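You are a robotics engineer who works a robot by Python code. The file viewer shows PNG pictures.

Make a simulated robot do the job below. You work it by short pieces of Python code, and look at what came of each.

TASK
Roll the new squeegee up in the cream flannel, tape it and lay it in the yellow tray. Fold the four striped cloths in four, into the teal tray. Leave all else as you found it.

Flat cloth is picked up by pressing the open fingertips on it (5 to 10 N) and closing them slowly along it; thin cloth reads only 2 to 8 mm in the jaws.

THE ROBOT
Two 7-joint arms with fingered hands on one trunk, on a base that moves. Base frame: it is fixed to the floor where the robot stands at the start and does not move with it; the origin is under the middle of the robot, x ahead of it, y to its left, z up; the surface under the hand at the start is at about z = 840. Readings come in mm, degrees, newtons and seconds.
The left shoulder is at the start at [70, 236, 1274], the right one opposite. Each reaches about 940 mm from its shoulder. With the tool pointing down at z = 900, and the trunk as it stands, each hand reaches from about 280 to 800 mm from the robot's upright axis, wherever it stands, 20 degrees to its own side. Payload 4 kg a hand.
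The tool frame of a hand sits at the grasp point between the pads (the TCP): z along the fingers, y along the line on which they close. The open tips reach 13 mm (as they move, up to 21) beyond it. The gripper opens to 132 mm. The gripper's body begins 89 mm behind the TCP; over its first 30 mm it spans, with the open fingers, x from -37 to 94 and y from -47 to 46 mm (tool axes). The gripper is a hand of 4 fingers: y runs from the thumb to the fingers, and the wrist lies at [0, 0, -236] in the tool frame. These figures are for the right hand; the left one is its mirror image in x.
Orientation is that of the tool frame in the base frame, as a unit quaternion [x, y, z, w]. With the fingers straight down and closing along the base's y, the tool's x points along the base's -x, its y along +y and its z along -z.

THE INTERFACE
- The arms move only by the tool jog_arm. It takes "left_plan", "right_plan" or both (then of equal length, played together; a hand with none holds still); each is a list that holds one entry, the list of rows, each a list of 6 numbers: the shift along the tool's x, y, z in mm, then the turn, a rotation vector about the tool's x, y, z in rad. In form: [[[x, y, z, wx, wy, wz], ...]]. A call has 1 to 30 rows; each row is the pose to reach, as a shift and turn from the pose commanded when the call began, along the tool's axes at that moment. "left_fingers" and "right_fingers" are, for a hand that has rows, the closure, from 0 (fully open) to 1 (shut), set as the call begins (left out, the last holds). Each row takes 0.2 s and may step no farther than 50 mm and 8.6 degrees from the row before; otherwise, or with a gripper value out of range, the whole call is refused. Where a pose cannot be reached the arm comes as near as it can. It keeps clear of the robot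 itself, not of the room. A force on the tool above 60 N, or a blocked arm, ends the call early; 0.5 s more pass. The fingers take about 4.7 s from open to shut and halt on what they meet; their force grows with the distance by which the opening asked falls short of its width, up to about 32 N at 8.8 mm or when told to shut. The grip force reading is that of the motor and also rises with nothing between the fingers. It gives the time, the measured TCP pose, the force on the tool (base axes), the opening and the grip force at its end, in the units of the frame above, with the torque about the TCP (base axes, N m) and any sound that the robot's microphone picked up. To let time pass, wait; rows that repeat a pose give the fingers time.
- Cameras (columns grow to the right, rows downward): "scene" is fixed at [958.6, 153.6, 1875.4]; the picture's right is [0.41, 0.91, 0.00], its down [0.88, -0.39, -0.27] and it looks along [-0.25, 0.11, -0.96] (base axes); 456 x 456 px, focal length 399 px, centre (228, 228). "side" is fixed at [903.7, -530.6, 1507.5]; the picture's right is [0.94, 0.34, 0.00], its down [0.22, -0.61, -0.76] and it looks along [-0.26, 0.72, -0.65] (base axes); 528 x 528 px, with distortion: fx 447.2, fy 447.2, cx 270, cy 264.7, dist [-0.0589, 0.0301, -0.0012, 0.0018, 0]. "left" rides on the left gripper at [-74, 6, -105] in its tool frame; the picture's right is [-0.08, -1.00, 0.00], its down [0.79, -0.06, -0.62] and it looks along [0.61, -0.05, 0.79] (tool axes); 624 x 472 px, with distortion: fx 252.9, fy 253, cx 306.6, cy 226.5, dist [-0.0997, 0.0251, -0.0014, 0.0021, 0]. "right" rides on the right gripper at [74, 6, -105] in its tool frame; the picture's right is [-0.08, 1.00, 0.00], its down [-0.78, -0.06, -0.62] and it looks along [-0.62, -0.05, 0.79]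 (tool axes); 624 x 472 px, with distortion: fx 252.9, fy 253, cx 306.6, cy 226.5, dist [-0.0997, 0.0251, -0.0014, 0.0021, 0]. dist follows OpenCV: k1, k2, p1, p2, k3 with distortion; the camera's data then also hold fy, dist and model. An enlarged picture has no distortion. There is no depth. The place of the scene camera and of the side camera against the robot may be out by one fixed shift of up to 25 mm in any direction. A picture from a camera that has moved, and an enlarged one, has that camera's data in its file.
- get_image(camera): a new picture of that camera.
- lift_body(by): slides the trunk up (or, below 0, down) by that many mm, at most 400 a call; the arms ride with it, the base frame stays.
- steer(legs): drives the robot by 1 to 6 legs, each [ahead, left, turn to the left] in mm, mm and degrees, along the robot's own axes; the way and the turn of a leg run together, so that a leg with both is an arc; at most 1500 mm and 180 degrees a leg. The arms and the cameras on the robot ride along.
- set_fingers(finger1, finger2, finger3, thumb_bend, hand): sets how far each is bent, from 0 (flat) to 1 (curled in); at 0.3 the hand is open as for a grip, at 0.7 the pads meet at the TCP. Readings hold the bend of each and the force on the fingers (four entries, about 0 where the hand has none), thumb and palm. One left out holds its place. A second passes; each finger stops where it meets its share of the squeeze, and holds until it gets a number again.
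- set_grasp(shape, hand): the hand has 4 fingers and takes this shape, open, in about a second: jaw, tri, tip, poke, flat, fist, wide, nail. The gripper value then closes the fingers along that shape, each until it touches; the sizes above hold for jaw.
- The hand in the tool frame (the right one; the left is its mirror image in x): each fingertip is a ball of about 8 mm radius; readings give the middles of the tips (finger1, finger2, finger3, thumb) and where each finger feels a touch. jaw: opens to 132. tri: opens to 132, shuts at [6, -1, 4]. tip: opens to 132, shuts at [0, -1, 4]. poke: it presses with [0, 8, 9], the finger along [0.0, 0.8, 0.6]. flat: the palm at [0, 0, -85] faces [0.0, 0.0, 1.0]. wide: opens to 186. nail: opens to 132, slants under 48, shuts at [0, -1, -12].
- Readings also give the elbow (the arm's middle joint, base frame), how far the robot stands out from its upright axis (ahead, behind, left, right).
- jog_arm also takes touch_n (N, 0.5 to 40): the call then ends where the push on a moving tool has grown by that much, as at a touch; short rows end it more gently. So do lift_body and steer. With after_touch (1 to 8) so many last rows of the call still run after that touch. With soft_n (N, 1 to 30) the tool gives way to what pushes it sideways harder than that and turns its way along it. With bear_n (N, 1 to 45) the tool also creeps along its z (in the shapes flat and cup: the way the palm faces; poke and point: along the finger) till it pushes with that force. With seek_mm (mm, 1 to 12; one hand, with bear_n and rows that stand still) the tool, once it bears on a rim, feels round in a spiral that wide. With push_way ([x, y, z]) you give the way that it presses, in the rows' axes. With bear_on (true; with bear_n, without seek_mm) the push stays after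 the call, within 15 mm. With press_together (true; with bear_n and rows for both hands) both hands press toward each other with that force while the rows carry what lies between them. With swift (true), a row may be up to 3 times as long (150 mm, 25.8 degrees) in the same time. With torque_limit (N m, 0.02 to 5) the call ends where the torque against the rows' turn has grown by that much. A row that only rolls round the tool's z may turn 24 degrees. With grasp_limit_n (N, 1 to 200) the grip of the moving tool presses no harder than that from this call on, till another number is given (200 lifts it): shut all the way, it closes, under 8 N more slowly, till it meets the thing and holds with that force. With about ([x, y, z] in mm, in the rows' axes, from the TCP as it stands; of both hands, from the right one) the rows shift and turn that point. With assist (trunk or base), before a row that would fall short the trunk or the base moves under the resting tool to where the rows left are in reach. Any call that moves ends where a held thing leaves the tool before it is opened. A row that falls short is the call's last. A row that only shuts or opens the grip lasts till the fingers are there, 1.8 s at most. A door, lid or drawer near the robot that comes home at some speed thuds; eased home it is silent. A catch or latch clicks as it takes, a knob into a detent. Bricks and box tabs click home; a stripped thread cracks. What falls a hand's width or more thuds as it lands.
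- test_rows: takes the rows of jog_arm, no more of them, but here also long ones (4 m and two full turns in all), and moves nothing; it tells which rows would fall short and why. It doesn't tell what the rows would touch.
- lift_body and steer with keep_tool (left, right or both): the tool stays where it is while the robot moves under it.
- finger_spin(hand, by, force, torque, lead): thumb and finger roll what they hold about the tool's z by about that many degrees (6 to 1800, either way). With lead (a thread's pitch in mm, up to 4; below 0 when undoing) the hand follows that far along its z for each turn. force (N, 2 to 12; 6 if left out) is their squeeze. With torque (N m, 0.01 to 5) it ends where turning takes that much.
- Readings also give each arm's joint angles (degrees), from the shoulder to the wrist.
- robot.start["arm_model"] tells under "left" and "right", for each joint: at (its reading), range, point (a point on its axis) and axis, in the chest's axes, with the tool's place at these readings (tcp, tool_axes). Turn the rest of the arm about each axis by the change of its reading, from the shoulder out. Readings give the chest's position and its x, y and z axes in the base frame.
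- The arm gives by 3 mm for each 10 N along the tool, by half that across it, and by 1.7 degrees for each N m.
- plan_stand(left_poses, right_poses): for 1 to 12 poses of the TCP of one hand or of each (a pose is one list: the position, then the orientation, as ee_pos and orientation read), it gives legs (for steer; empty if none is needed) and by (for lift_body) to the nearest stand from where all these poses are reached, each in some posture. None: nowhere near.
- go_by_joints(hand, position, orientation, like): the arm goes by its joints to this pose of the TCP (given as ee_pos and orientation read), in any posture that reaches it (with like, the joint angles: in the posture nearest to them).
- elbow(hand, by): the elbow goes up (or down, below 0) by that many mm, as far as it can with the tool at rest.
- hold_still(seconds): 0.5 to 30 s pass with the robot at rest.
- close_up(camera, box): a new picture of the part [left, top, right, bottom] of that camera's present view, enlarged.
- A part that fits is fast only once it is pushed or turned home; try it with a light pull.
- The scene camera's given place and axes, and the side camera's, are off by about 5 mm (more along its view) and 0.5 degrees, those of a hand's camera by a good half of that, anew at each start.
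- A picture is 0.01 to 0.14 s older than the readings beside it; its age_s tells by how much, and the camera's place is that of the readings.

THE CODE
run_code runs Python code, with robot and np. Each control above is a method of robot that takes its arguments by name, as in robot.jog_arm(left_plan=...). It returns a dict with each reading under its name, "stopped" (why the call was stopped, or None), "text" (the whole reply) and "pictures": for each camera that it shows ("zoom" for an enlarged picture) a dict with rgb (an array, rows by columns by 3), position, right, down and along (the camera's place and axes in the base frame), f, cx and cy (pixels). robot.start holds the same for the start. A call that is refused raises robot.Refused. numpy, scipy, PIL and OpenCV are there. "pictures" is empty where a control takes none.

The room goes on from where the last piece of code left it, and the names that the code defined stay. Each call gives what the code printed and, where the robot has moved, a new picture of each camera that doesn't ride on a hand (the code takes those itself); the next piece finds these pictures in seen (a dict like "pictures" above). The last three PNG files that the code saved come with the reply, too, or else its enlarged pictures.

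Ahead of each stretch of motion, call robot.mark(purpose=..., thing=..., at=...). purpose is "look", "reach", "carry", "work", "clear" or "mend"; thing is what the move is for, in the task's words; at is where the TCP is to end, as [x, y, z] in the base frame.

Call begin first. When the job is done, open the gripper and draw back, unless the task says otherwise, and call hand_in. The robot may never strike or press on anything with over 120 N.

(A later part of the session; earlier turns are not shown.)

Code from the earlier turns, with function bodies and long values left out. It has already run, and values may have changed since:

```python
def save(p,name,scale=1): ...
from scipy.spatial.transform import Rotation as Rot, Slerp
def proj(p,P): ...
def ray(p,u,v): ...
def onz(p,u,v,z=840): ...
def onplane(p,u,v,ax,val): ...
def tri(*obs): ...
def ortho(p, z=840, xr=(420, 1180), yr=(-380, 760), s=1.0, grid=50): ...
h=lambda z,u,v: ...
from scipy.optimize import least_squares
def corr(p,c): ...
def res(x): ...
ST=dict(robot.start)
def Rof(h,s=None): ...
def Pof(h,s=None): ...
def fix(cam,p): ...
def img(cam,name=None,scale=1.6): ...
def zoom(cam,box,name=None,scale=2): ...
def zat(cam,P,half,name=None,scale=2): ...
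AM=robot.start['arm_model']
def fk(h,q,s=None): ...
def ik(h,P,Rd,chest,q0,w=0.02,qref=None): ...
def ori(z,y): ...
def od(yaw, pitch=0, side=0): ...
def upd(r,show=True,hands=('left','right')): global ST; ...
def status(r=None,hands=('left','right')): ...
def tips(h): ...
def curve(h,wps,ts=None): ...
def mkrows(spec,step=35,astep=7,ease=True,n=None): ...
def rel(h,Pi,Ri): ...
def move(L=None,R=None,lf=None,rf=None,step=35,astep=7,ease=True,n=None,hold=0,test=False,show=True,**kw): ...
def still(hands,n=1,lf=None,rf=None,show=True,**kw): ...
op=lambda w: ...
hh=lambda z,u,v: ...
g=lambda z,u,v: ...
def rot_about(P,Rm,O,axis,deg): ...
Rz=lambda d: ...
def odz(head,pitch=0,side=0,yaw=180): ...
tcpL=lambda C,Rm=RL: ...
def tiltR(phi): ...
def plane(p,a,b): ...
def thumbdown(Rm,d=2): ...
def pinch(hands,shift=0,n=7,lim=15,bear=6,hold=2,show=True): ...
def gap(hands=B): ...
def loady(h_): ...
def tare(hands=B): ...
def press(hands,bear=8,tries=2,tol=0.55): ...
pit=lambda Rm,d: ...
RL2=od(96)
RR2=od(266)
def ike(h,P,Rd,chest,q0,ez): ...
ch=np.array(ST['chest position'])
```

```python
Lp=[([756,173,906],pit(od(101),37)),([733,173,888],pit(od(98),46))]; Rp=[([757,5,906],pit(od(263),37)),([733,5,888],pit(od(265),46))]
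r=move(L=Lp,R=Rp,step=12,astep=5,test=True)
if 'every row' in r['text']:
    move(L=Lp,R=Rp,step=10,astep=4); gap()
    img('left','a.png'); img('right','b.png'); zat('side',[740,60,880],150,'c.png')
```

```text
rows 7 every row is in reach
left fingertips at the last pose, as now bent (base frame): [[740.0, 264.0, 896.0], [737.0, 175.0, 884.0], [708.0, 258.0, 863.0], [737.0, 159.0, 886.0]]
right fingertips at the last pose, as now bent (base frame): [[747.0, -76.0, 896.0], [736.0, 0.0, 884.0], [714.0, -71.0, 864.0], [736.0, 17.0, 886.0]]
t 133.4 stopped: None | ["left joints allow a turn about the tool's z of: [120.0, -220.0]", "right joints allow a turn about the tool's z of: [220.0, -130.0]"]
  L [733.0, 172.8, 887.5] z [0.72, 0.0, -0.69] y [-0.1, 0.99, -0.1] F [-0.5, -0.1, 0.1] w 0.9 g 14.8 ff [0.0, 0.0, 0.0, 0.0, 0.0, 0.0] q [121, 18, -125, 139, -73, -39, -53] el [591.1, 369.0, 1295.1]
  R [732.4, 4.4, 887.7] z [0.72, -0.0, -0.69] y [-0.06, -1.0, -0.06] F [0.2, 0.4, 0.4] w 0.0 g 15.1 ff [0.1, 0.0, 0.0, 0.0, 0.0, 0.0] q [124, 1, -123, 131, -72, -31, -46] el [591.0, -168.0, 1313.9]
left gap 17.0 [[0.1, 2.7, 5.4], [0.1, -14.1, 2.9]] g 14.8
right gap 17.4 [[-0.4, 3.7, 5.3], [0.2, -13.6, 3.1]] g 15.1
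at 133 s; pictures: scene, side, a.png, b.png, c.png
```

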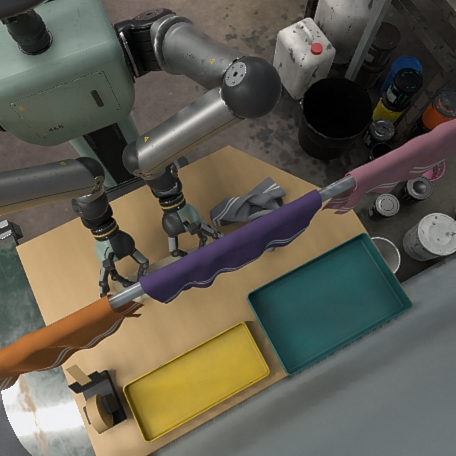

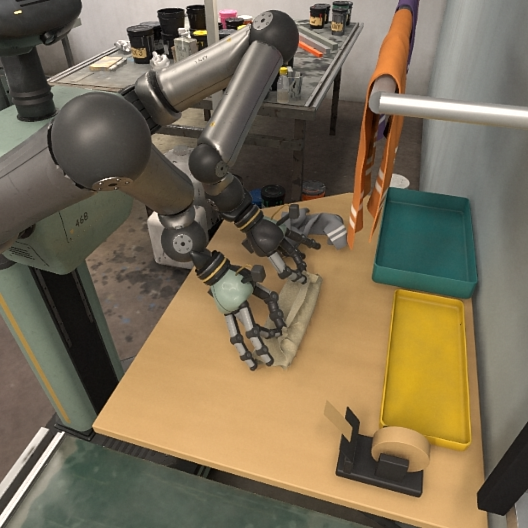

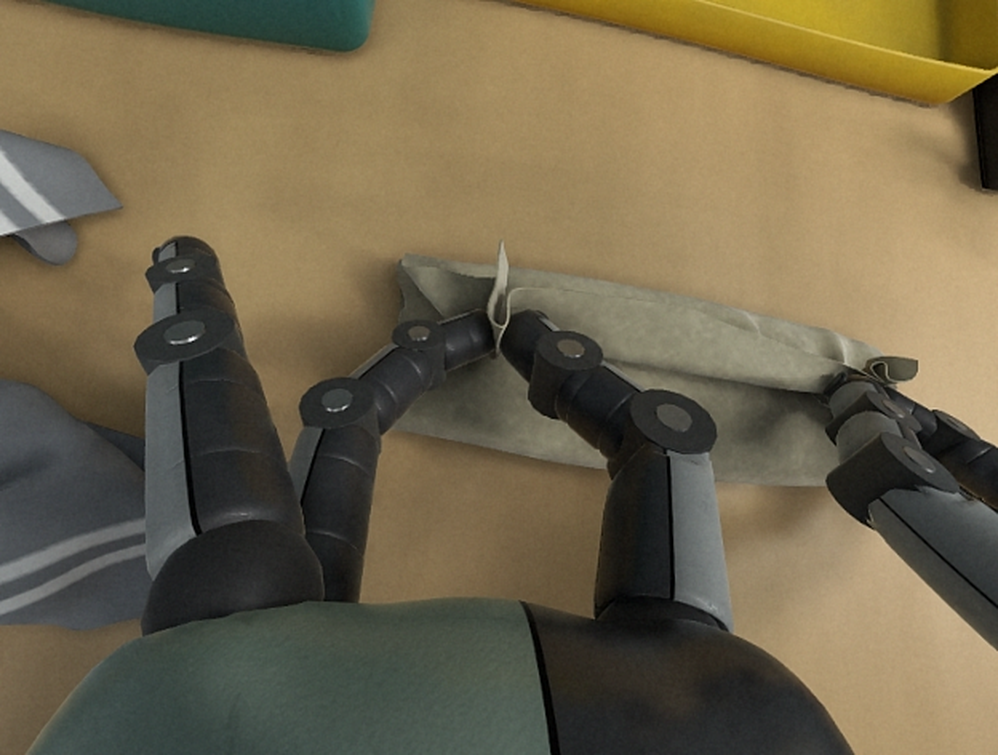

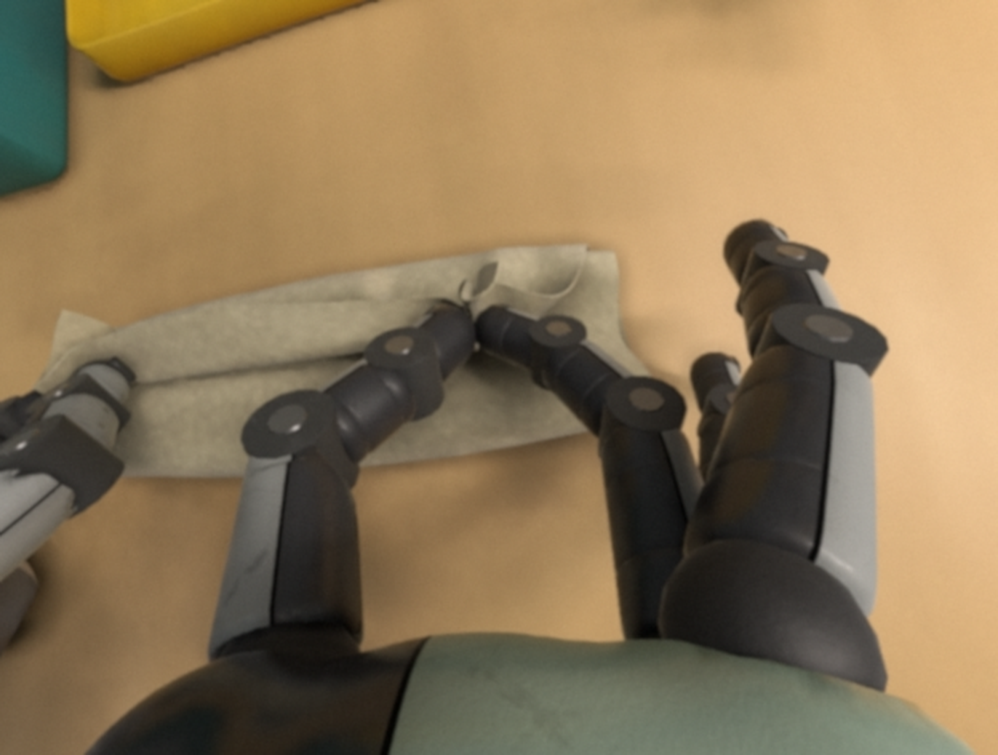

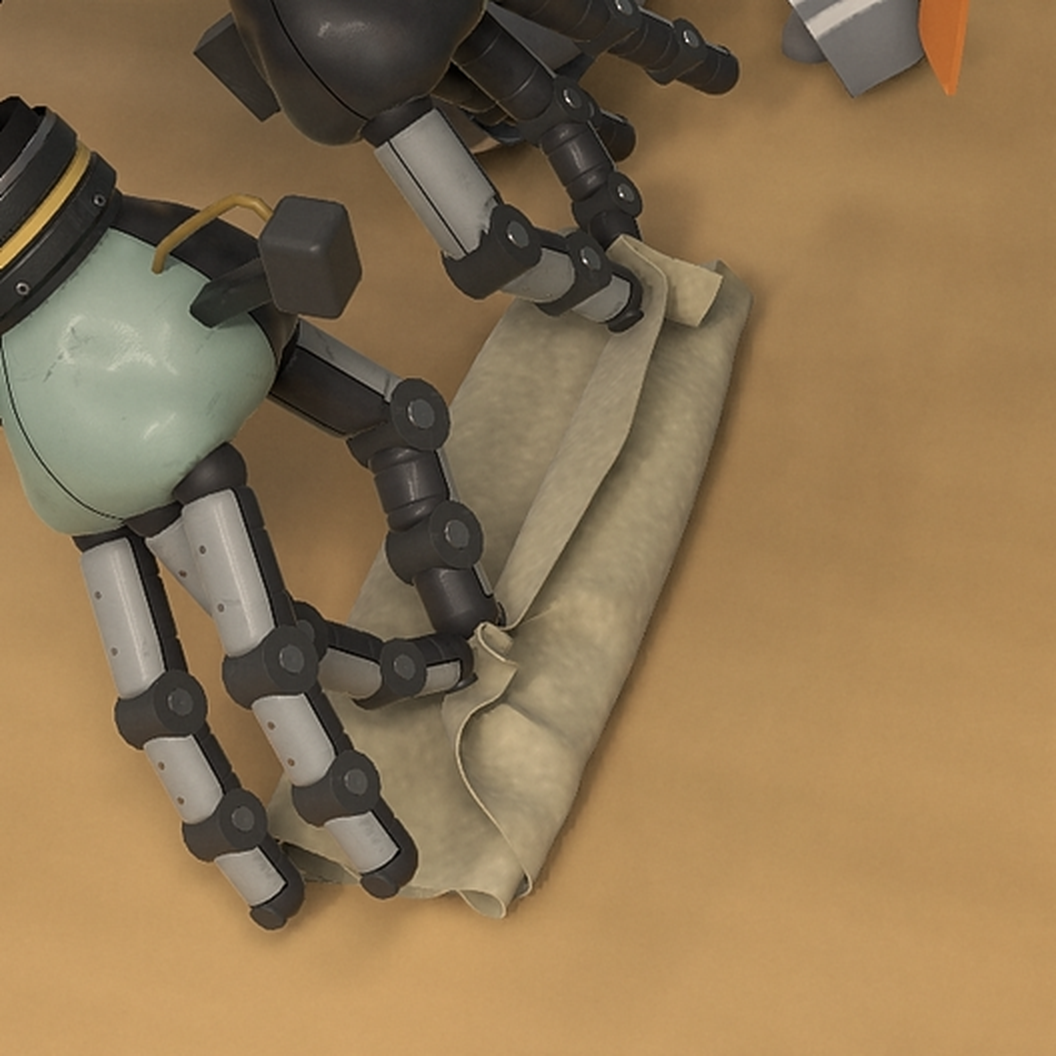

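```python
move(L=[([739,174,892],None)],R=[([739,5,888],None)],lf=op(18),n=3,ease=False,show=False)
RS=pit(od(95),12)
move(L=[([742,172,922],pit(od(97),34)),([772,146,916],RS),([774,142,894],RS)],step=14,astep=5,show=False)
zat('side',[750,100,880],110,'c.png'); img('left','a.png'); img('right','b.png'); status()
```

```text
t 136.9 stopped: None | ["left joints allow a turn about the tool's z of: [90.0, -270.0]"]
  L [773.6, 142.1, 893.7] z [0.21, -0.0, -0.98] y [-0.09, 1.0, -0.02] F [-0.4, 0.0, 0.3] w 19.0 g 0.2 ff [0.0, 0.1, 0.1, 0.1, 0.1, 0.0] q [120, 22, -118, 107, -65, 10, -92] el [588.0, 387.3, 1290.0]
  R [738.7, 4.8, 887.6] z [0.72, -0.0, -0.69] y [-0.07, -1.0, -0.06] F [0.1, -0.1, 0.3] w 0.0 g 14.8 ff [0.1, 0.0, 0.0, 0.1, 0.0, 0.0] q [124, 2, -123, 130, -72, -31, -48] el [592.0, -171.7, 1313.0]
at 137 s; pictures: scene, side, c.png, a.png, b.png
```

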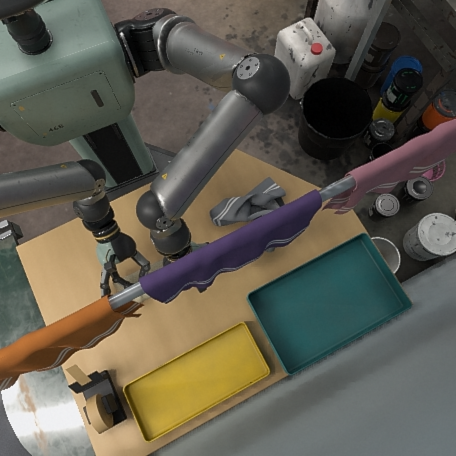

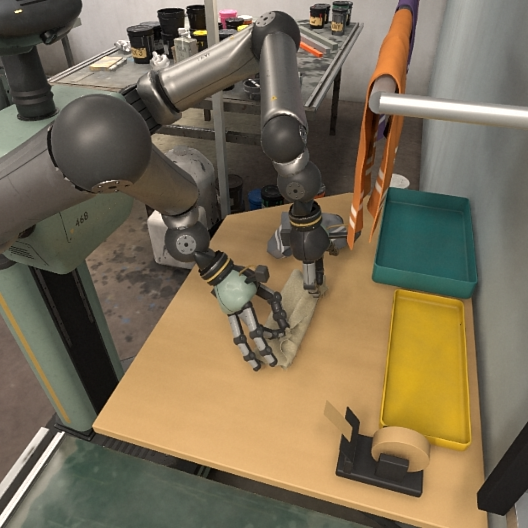

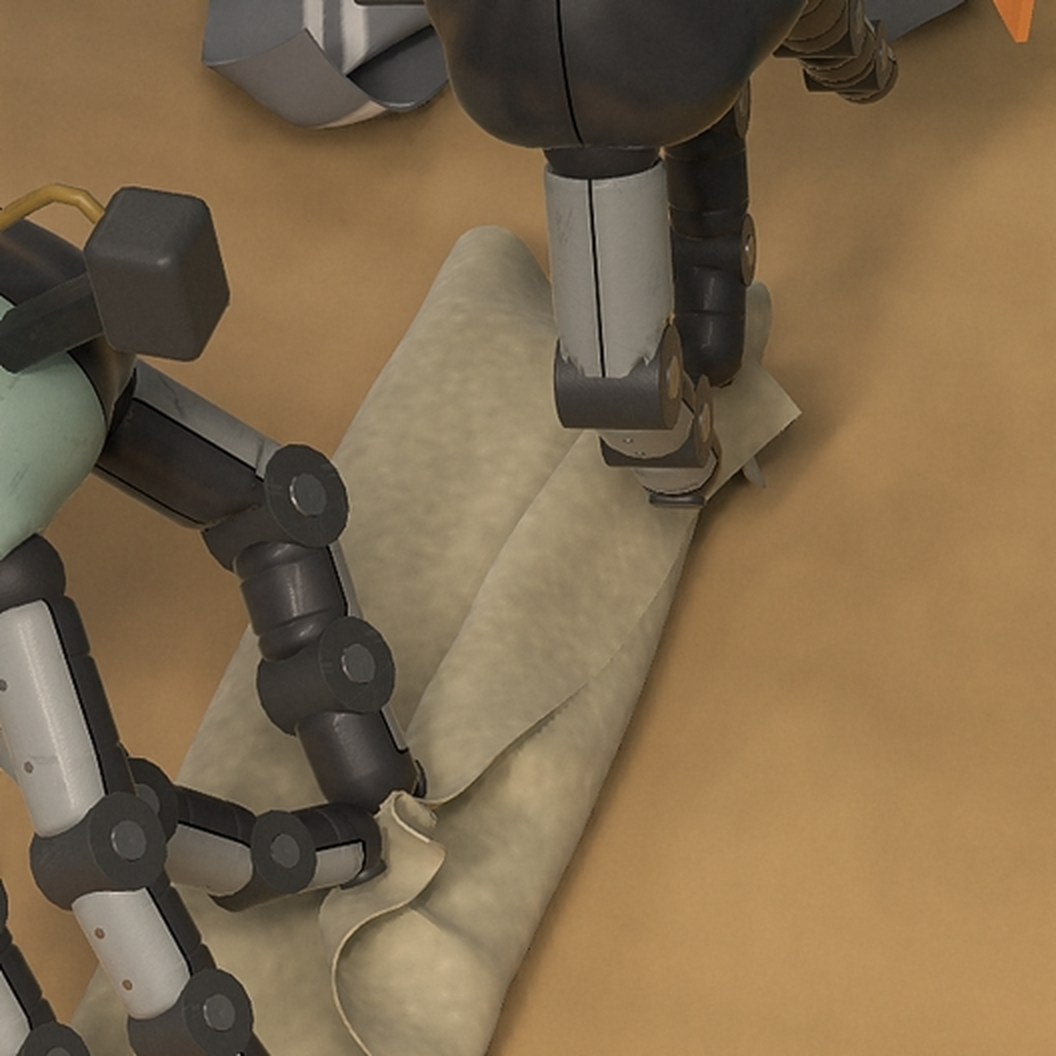

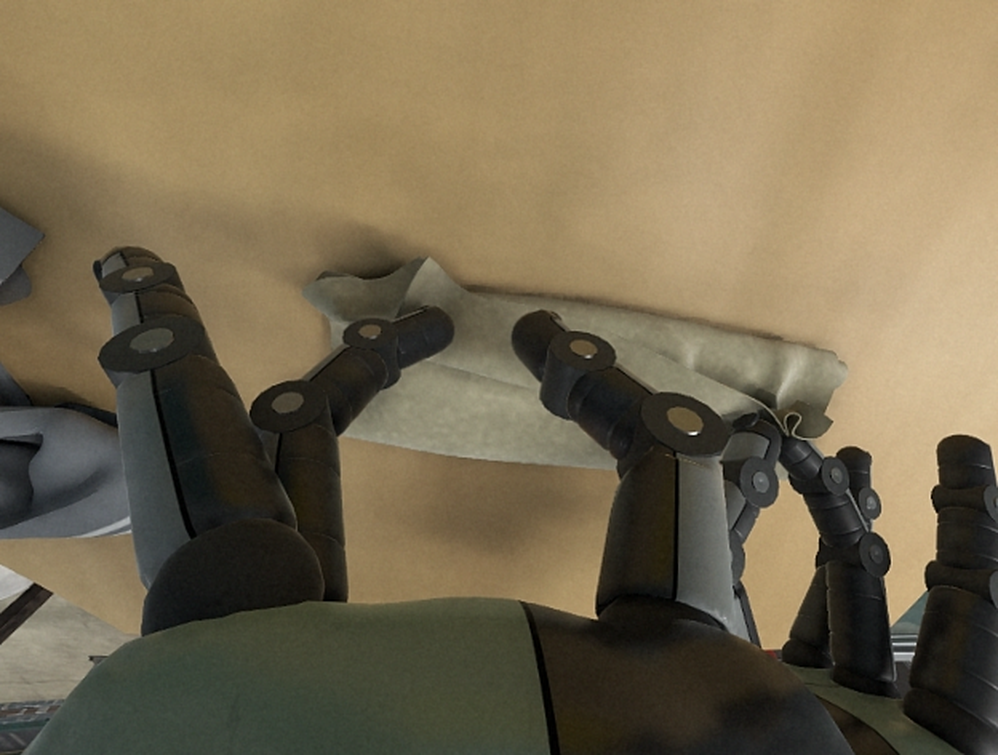

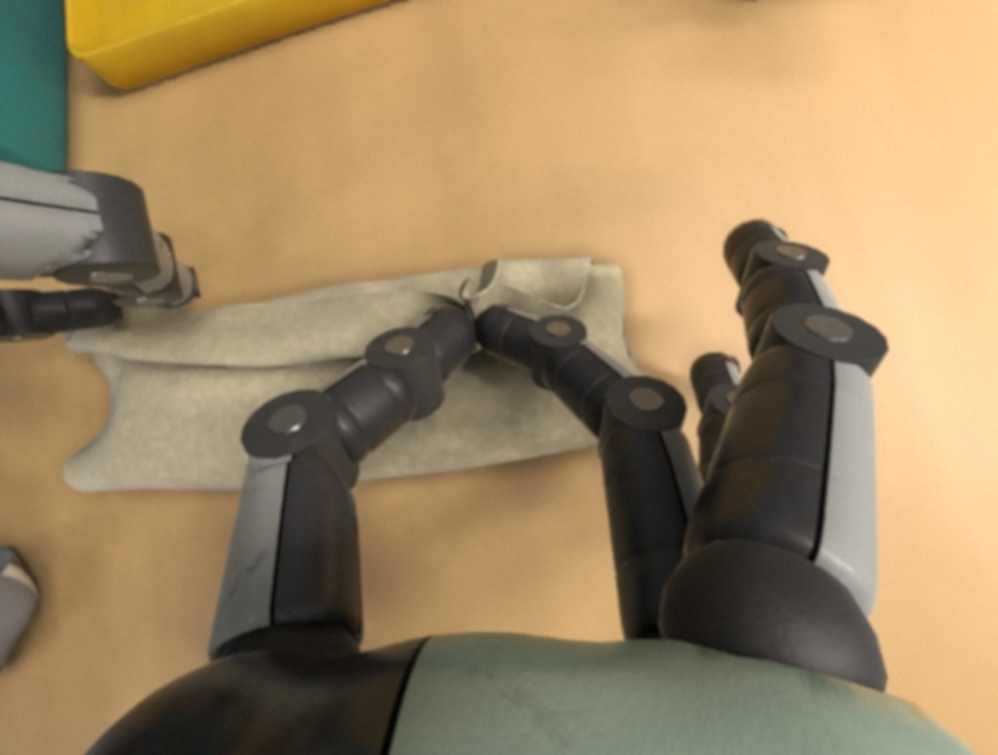

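```python
e1=zoom('left',[170,130,470,330],'a.png'); e2=zat('side',[770,120,870],70,'b.png'); e3=zoom('right',[20,130,260,300],'c.png')
```

```text
at 137 s; pictures: a.png, b.png, c.png
```

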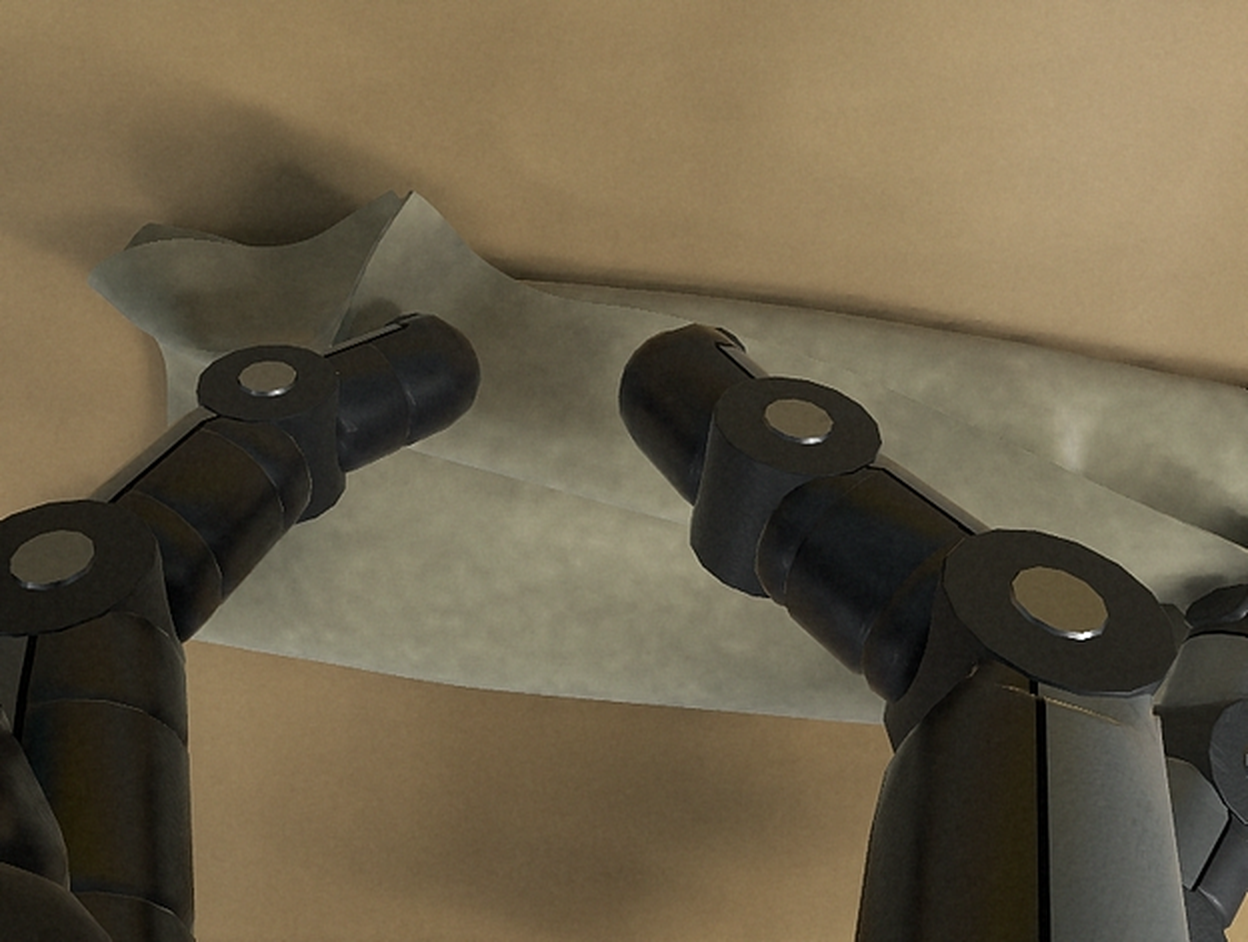

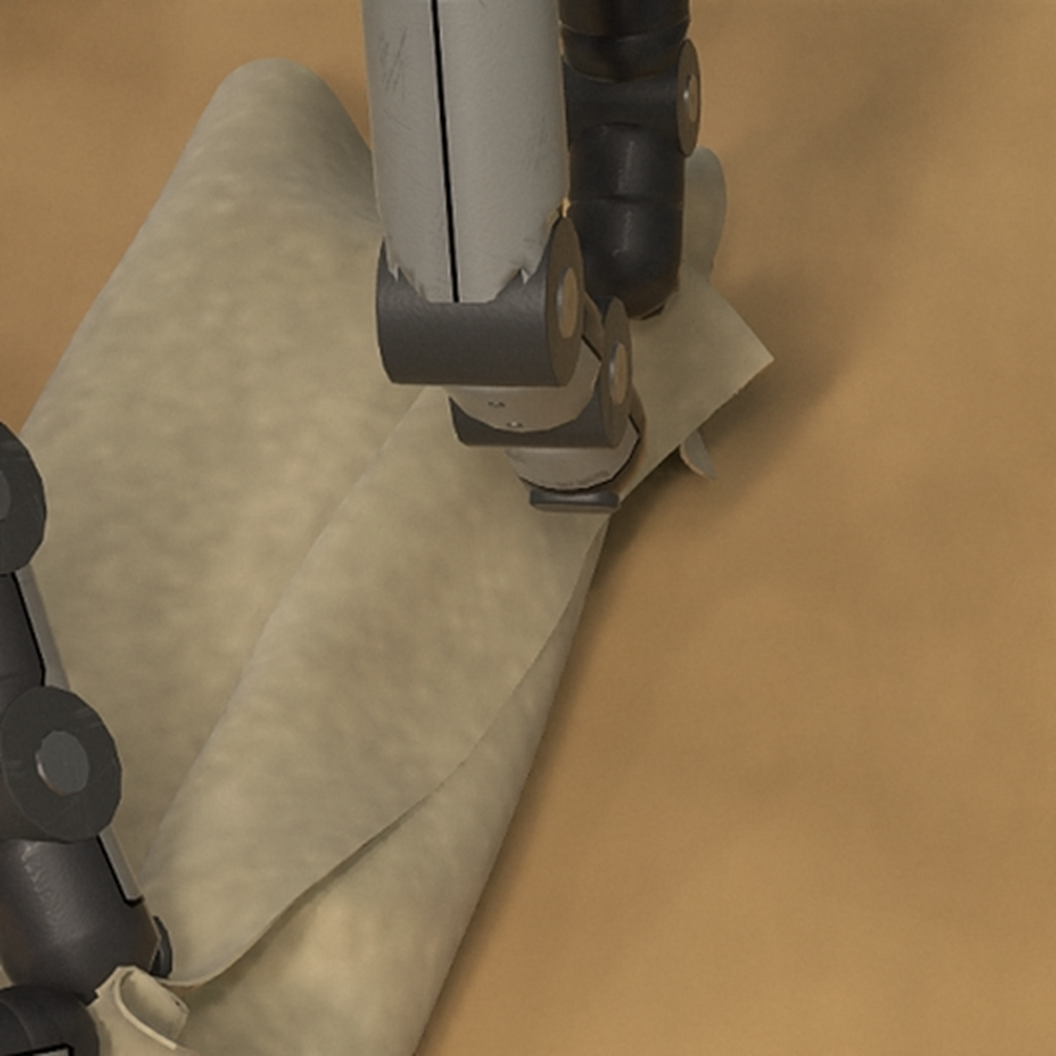

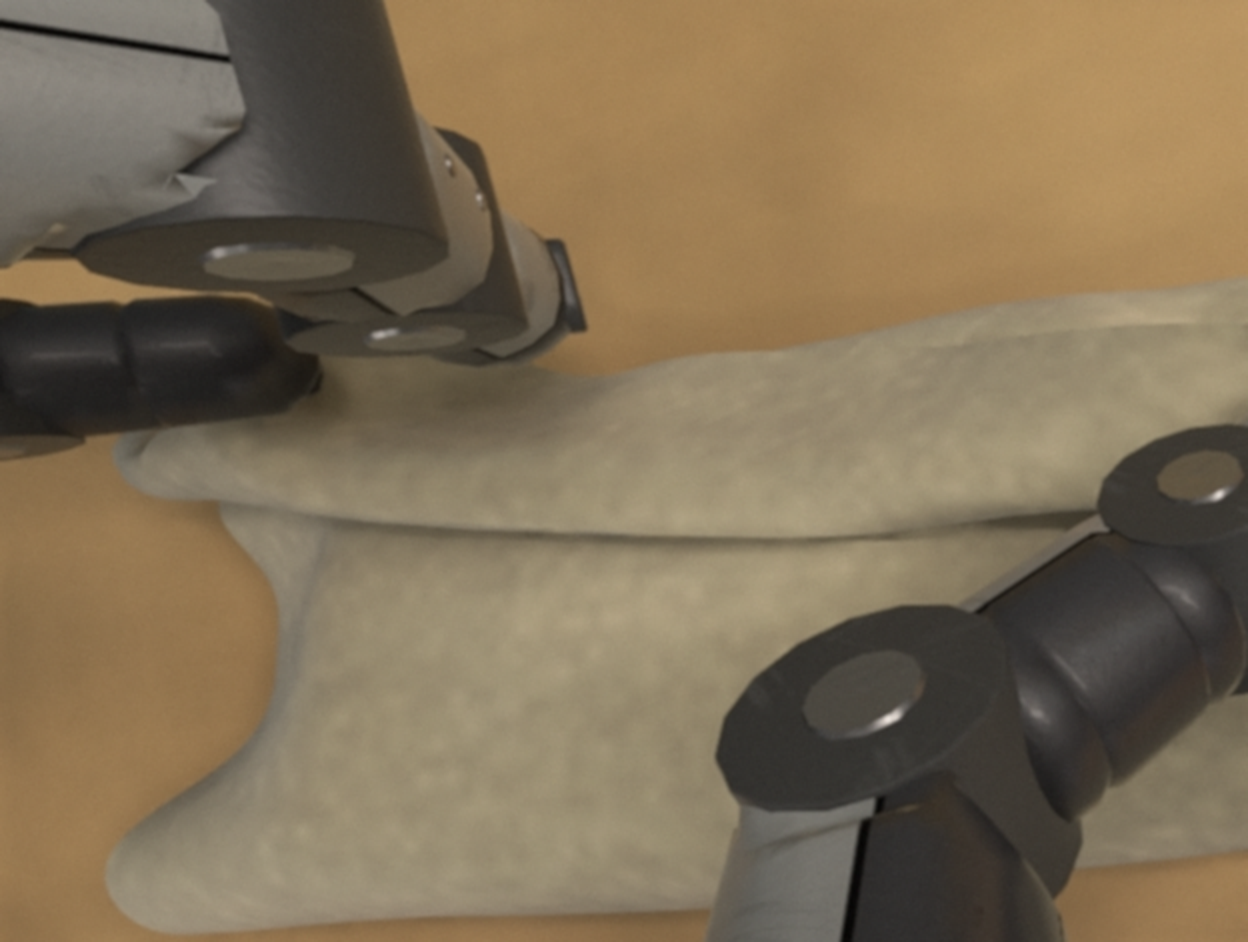

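```python
print('crest',tri(hh(e1,412,192),hh(e2,773,360)),'far edge',[onz(*hh(e1,u,v),858).round(1) for u,v in[(520,280),(800,312),(1100,360)]],'hem edge',[onz(*hh(e1,u,v),874).round(1) for u,v in[(520,283),(650,310),(880,388)]])
RS2=pit(od(93),-10)
move(L=[([800,138,897],pit(od(94),0)),([812,135,882],RS2),([806,135,866],RS2),([796,135,867],RS2),([790,135,877],RS2),([780,135,886],RS2)],step=9,astep=5)
zat('side',[750,100,880],110,'c.png'); zoom('left',[170,110,470,330],'a.png'); zoom('right',[20,130,320,330],'b.png')
```

```text
crest (array([790.7, 165. , 869.6]), [0.9, 0.9]) far edge [array([776. , 147.8, 858. ]), array([777.4, 101.8, 858. ]), array([776.6,  48.8, 858. ])] hem edge [array([780.3, 148.3, 874. ]), array([779.1, 129.1, 874. ]), array([772. ,  91.8, 874. ])]
t 139.8 stopped: None | ["left joints allow a turn about the tool's z of: [70.0, -290.0]"]
  L [780.2, 134.4, 886.7] z [-0.17, -0.0, -0.98] y [-0.06, 1.0, 0.01] F [-0.1, -0.1, -0.3] w 19.0 g 0.2 ff [0.1, 0.0, 0.0, 0.0, 0.0, 0.0] q [115, 11, -122, 80, -72, 38, -112] el [613.0, 325.0, 1268.0]
at 140 s; pictures: scene, side, c.png, a.png, b.png
```

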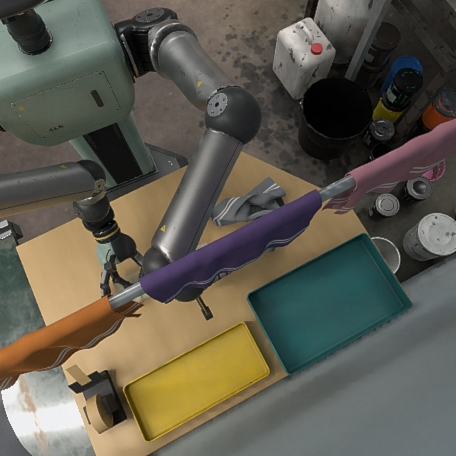

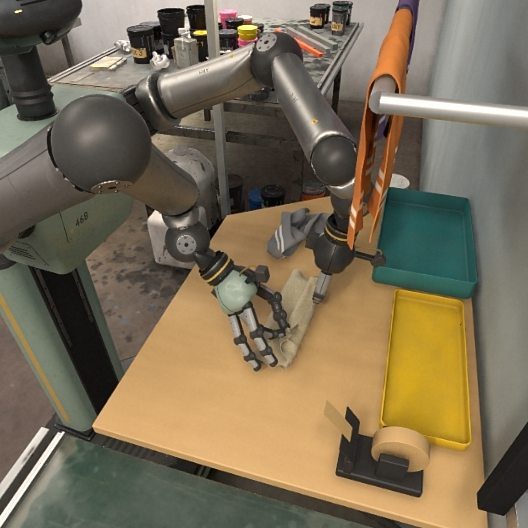

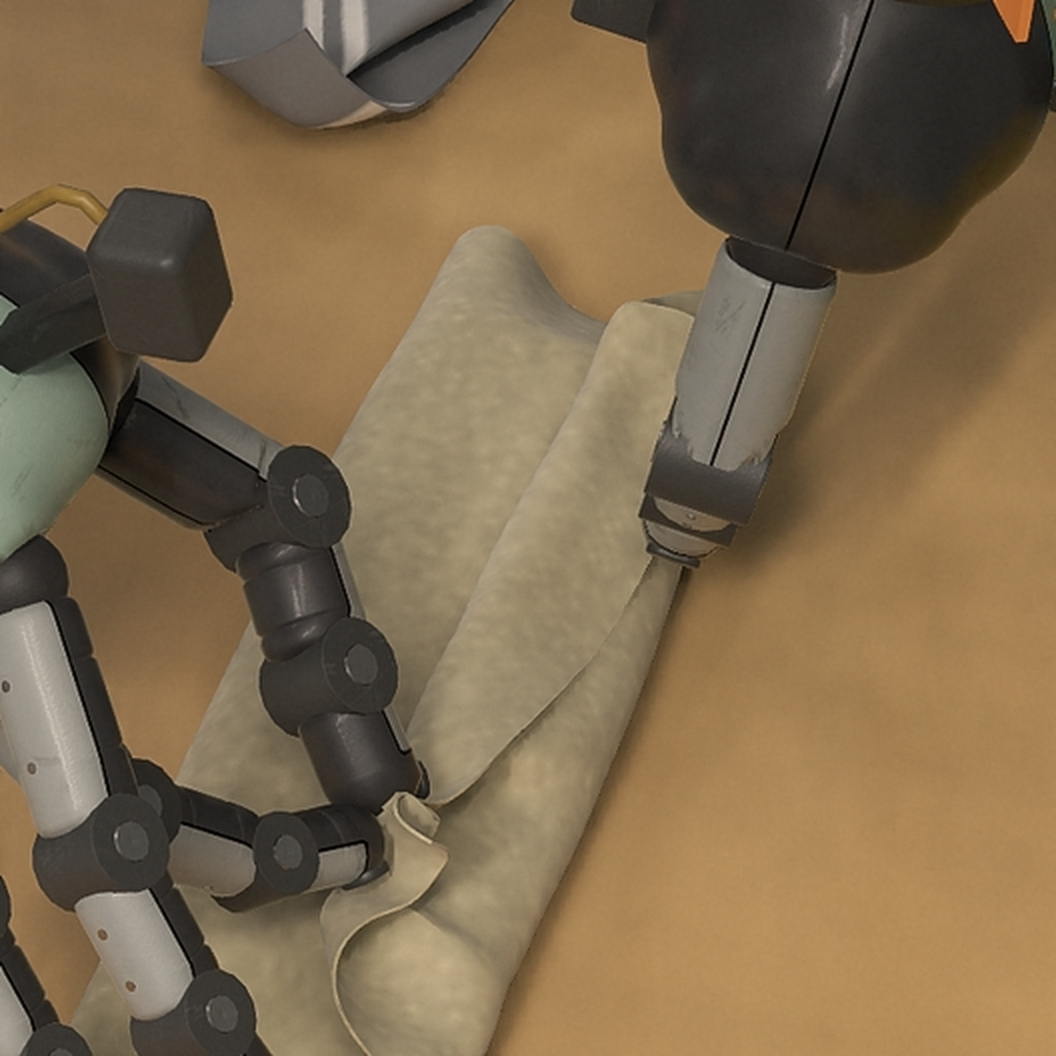

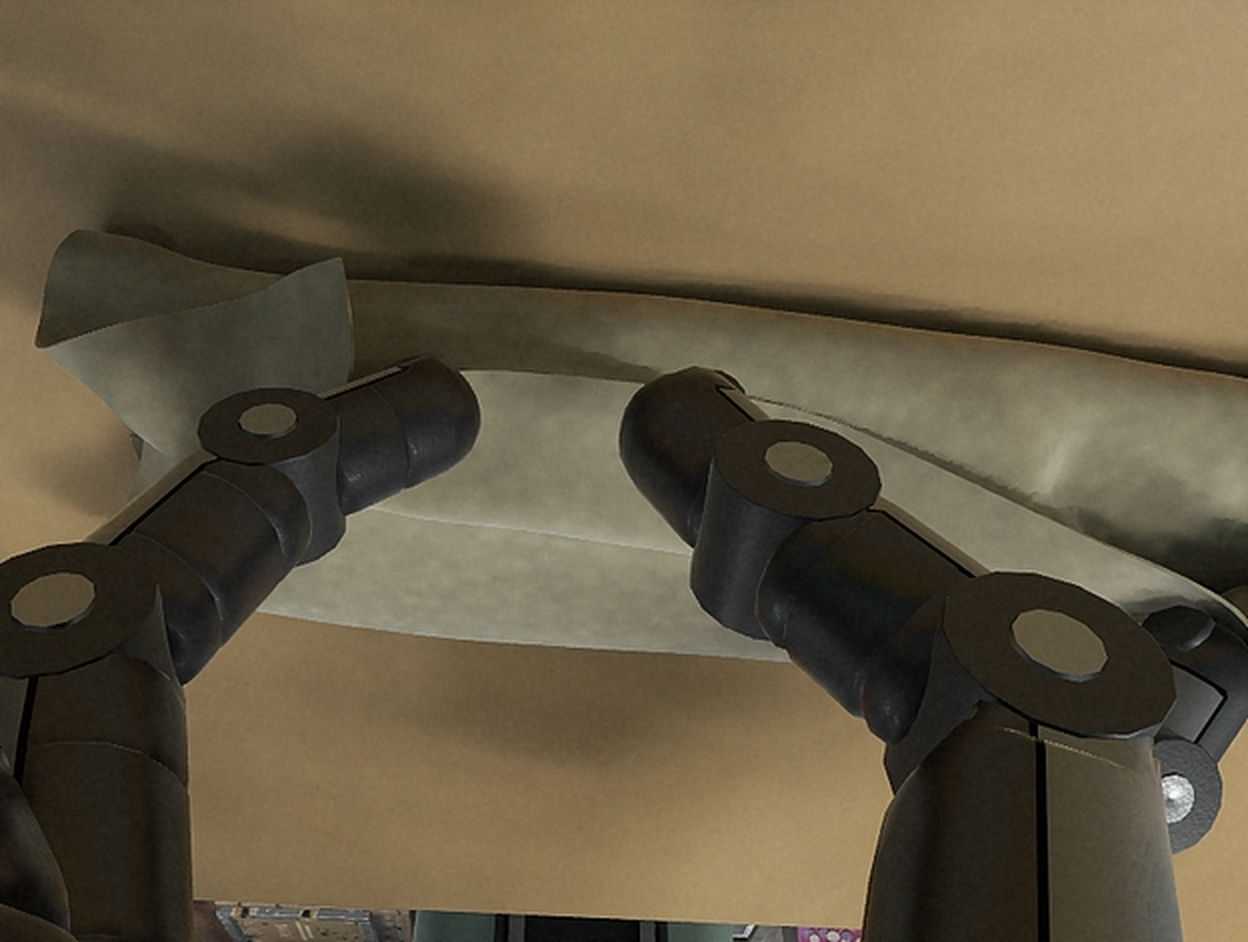

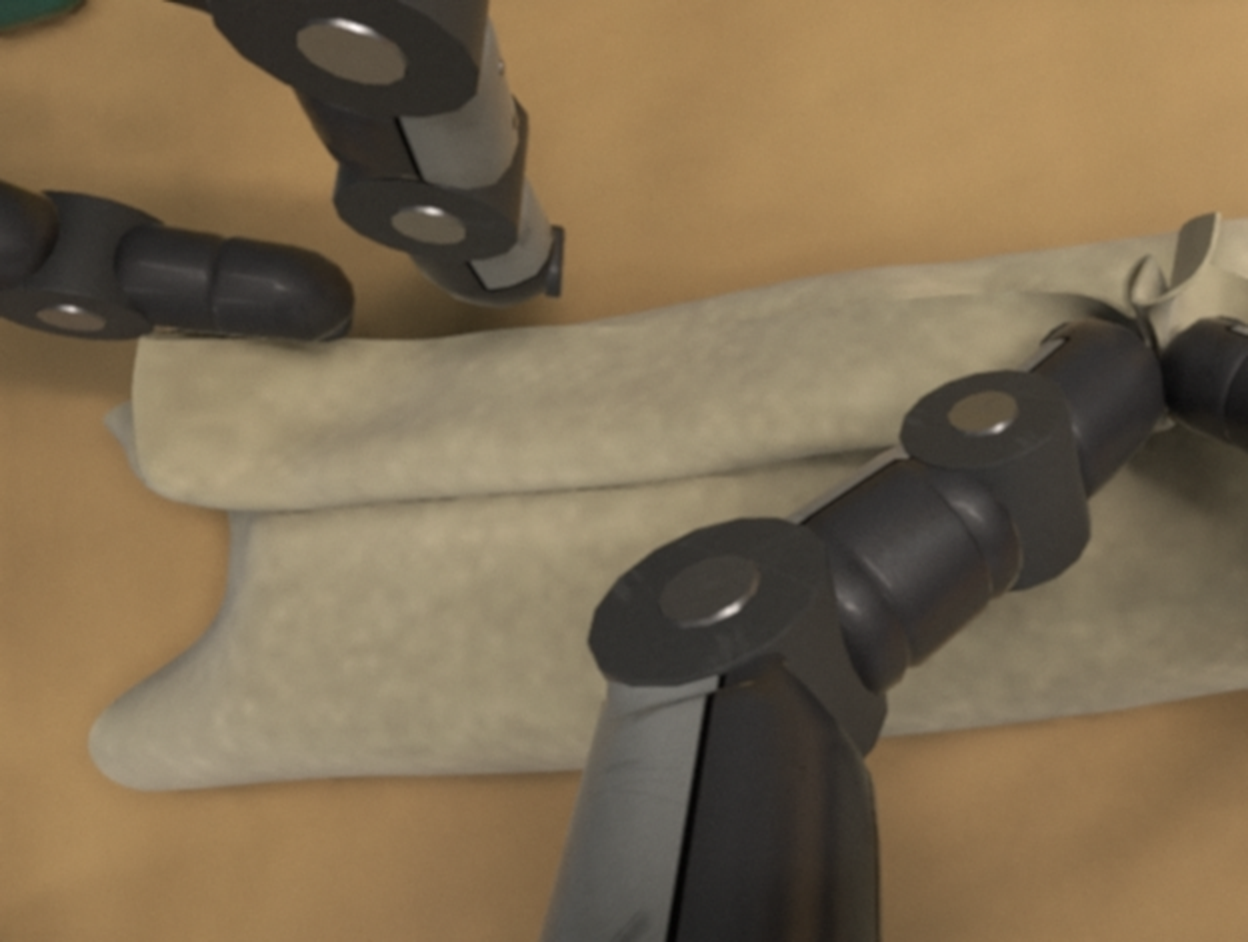

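```python
move(L=[([786,135,878],RS2),([784,135,873],RS2),([775,135,876],RS2),([764,135,880],RS2),([755,135,885.5],RS2)],step=5,astep=5)
zat('side',[750,100,880],110,'c.png'); zoom('left',[170,110,470,330],'a.png'); zoom('right',[20,130,320,330],'b.png')
```

```text
t 142.5 stopped: None | ["left joints allow a turn about the tool's z of: [80.0, -280.0]"]
  L [755.6, 135.7, 885.6] z [-0.17, 0.01, -0.99] y [-0.05, 1.0, 0.01] F [0.0, 0.1, -0.1] w 19.0 g 0.0 ff [0.0, 0.0, 0.1, 0.0, 0.0, 0.0] q [116, 14, -120, 87, -72, 35, -108] el [609.0, 342.0, 1271.2]
at 143 s; pictures: scene, side, c.png, a.png, b.png
```

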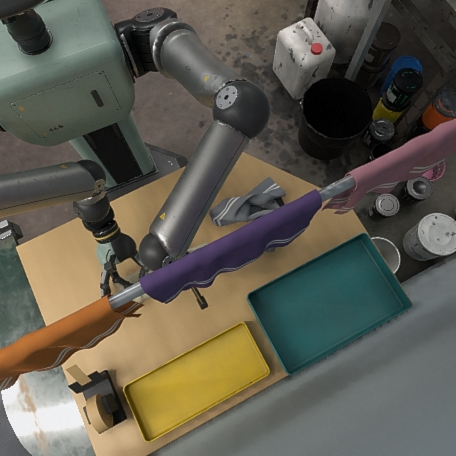

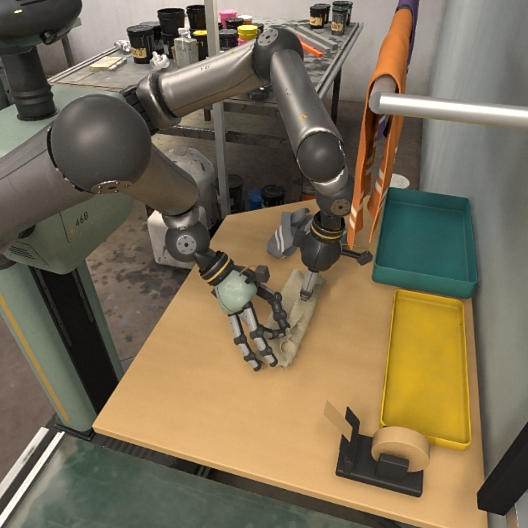

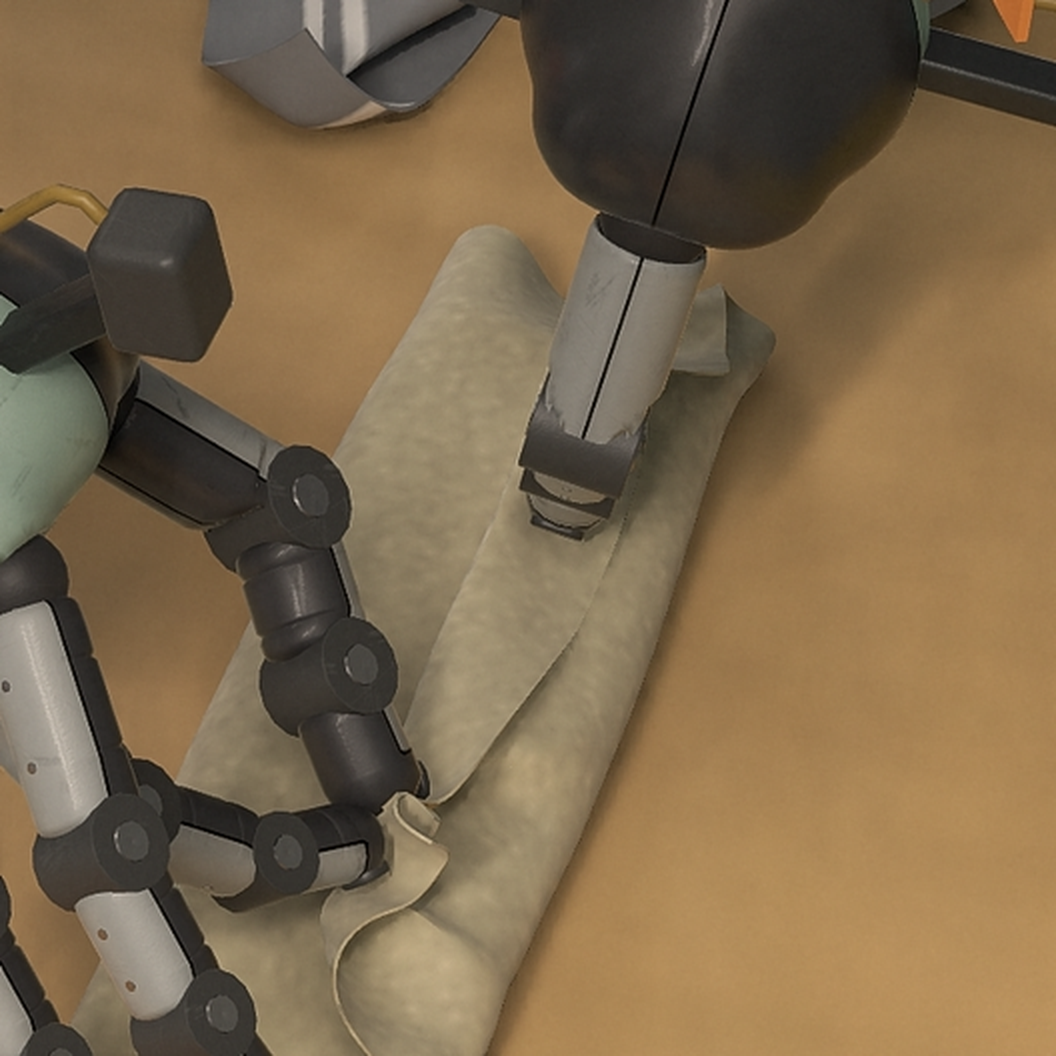

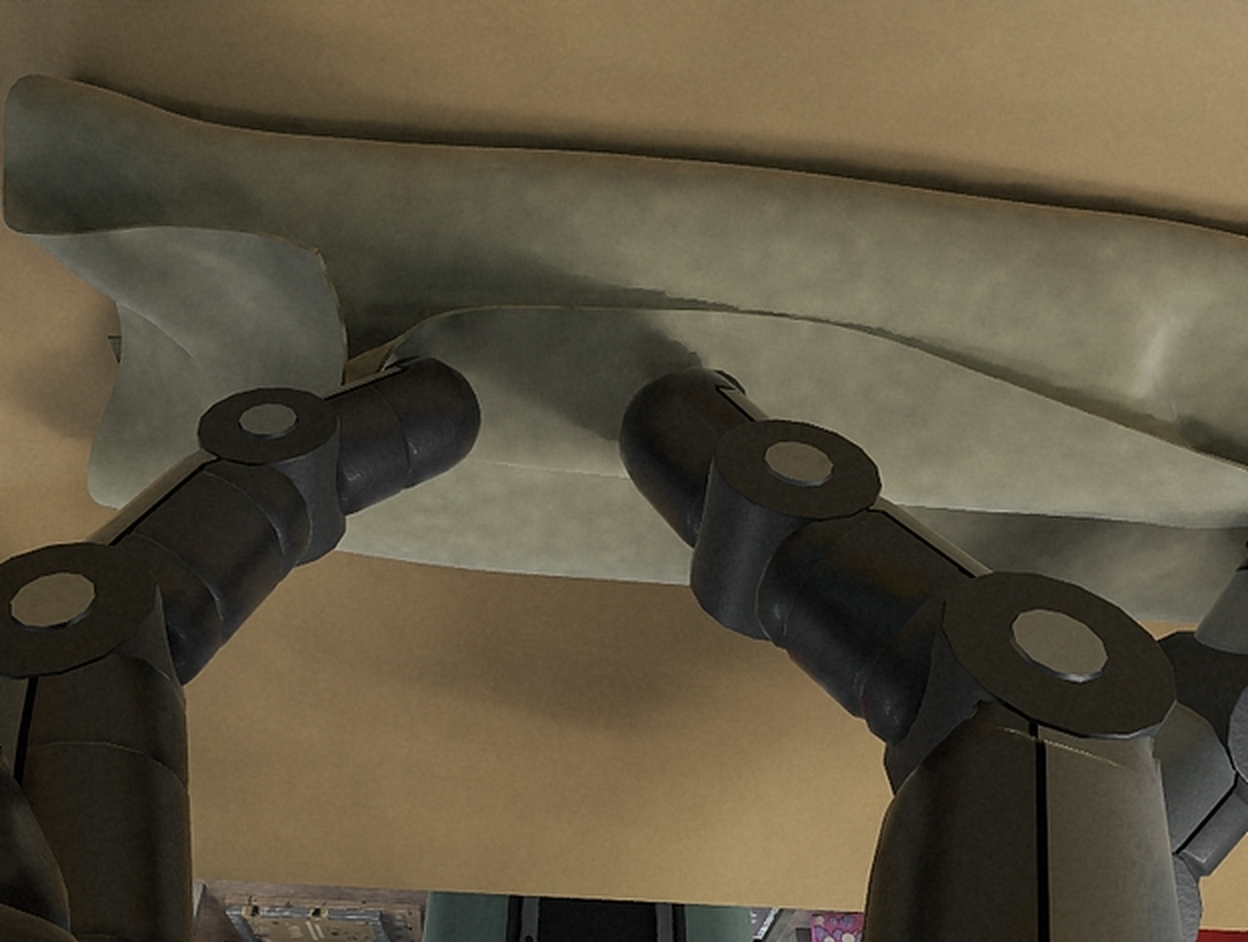

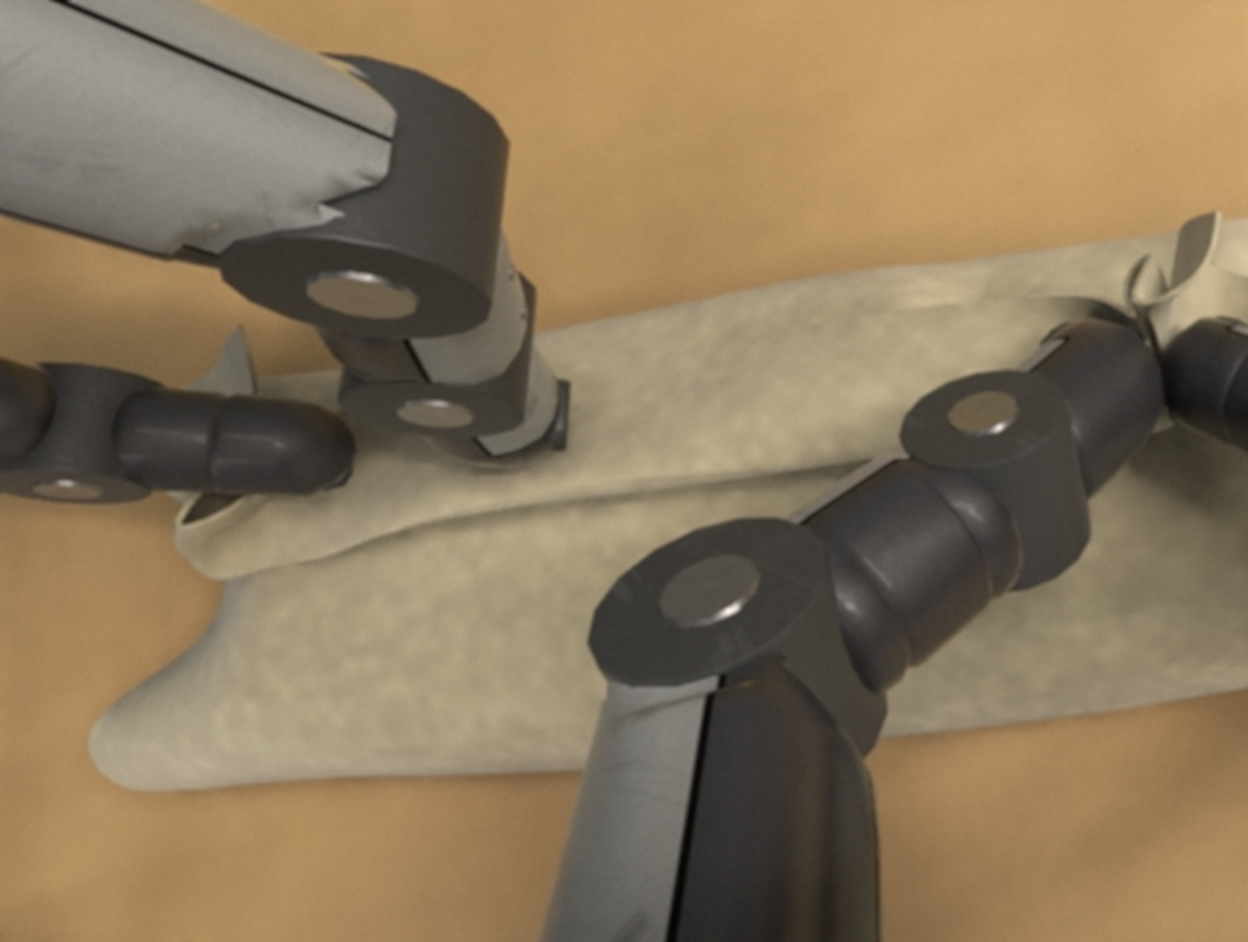

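```python
RS3=pit(od(93),0)
move(L=[([752,135,889],RS3)],step=5,astep=4,show=False); tare(['left'])
move(L=[([752,135,880],RS3)],step=2,ease=False,touch_n=1.5)
z0=Pof('left')[2]
move(L=[([724,135,z0-0.3],RS3)],step=5)
zat('side',[740,100,880],110,'c.png'); zoom('left',[170,90,470,330],'a.png'); zoom('right',[20,130,320,330],'b.png')
```

```text
t 145.3 stopped: stopped in row 5 (left hand): the force on the tool changed by as much as was asked; the commanded pose now lies on the row's line, as far along as the tool got | ["left joints allow a turn about the tool's z of: [80.0, -270.0]", "stopped in row 5 (left hand): the force on the tool changed by as much as was asked; the commanded pose now lies on the row's line, as far along as the tool got"]
  L [751.3, 134.8, 881.2] z [0.01, 0.0, -1.0] y [-0.05, 1.0, -0.0] F [0.1, -0.1, 1.3] w 19.2 g 0.1 ff [0.0, 0.1, 0.1, 0.0, 0.0, 0.0] q [117, 19, -117, 100, -69, 22, -98] el [601.3, 372.0, 1275.1]
t 147.2 stopped: None | ["left joints allow a turn about the tool's z of: [80.0, -270.0]"]
  L [724.7, 135.0, 881.4] z [-0.0, 0.0, -1.0] y [-0.05, 1.0, 0.0] F [1.0, -0.4, 1.5] w 20.3 g 4.3 ff [0.0, 0.0, 0.1, 0.0, 0.0, 0.0] q [117, 21, -115, 106, -69, 20, -94] el [597.1, 382.0, 1277.2]
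at 147 s; pictures: scene, side, c.png, a.png, b.png
```

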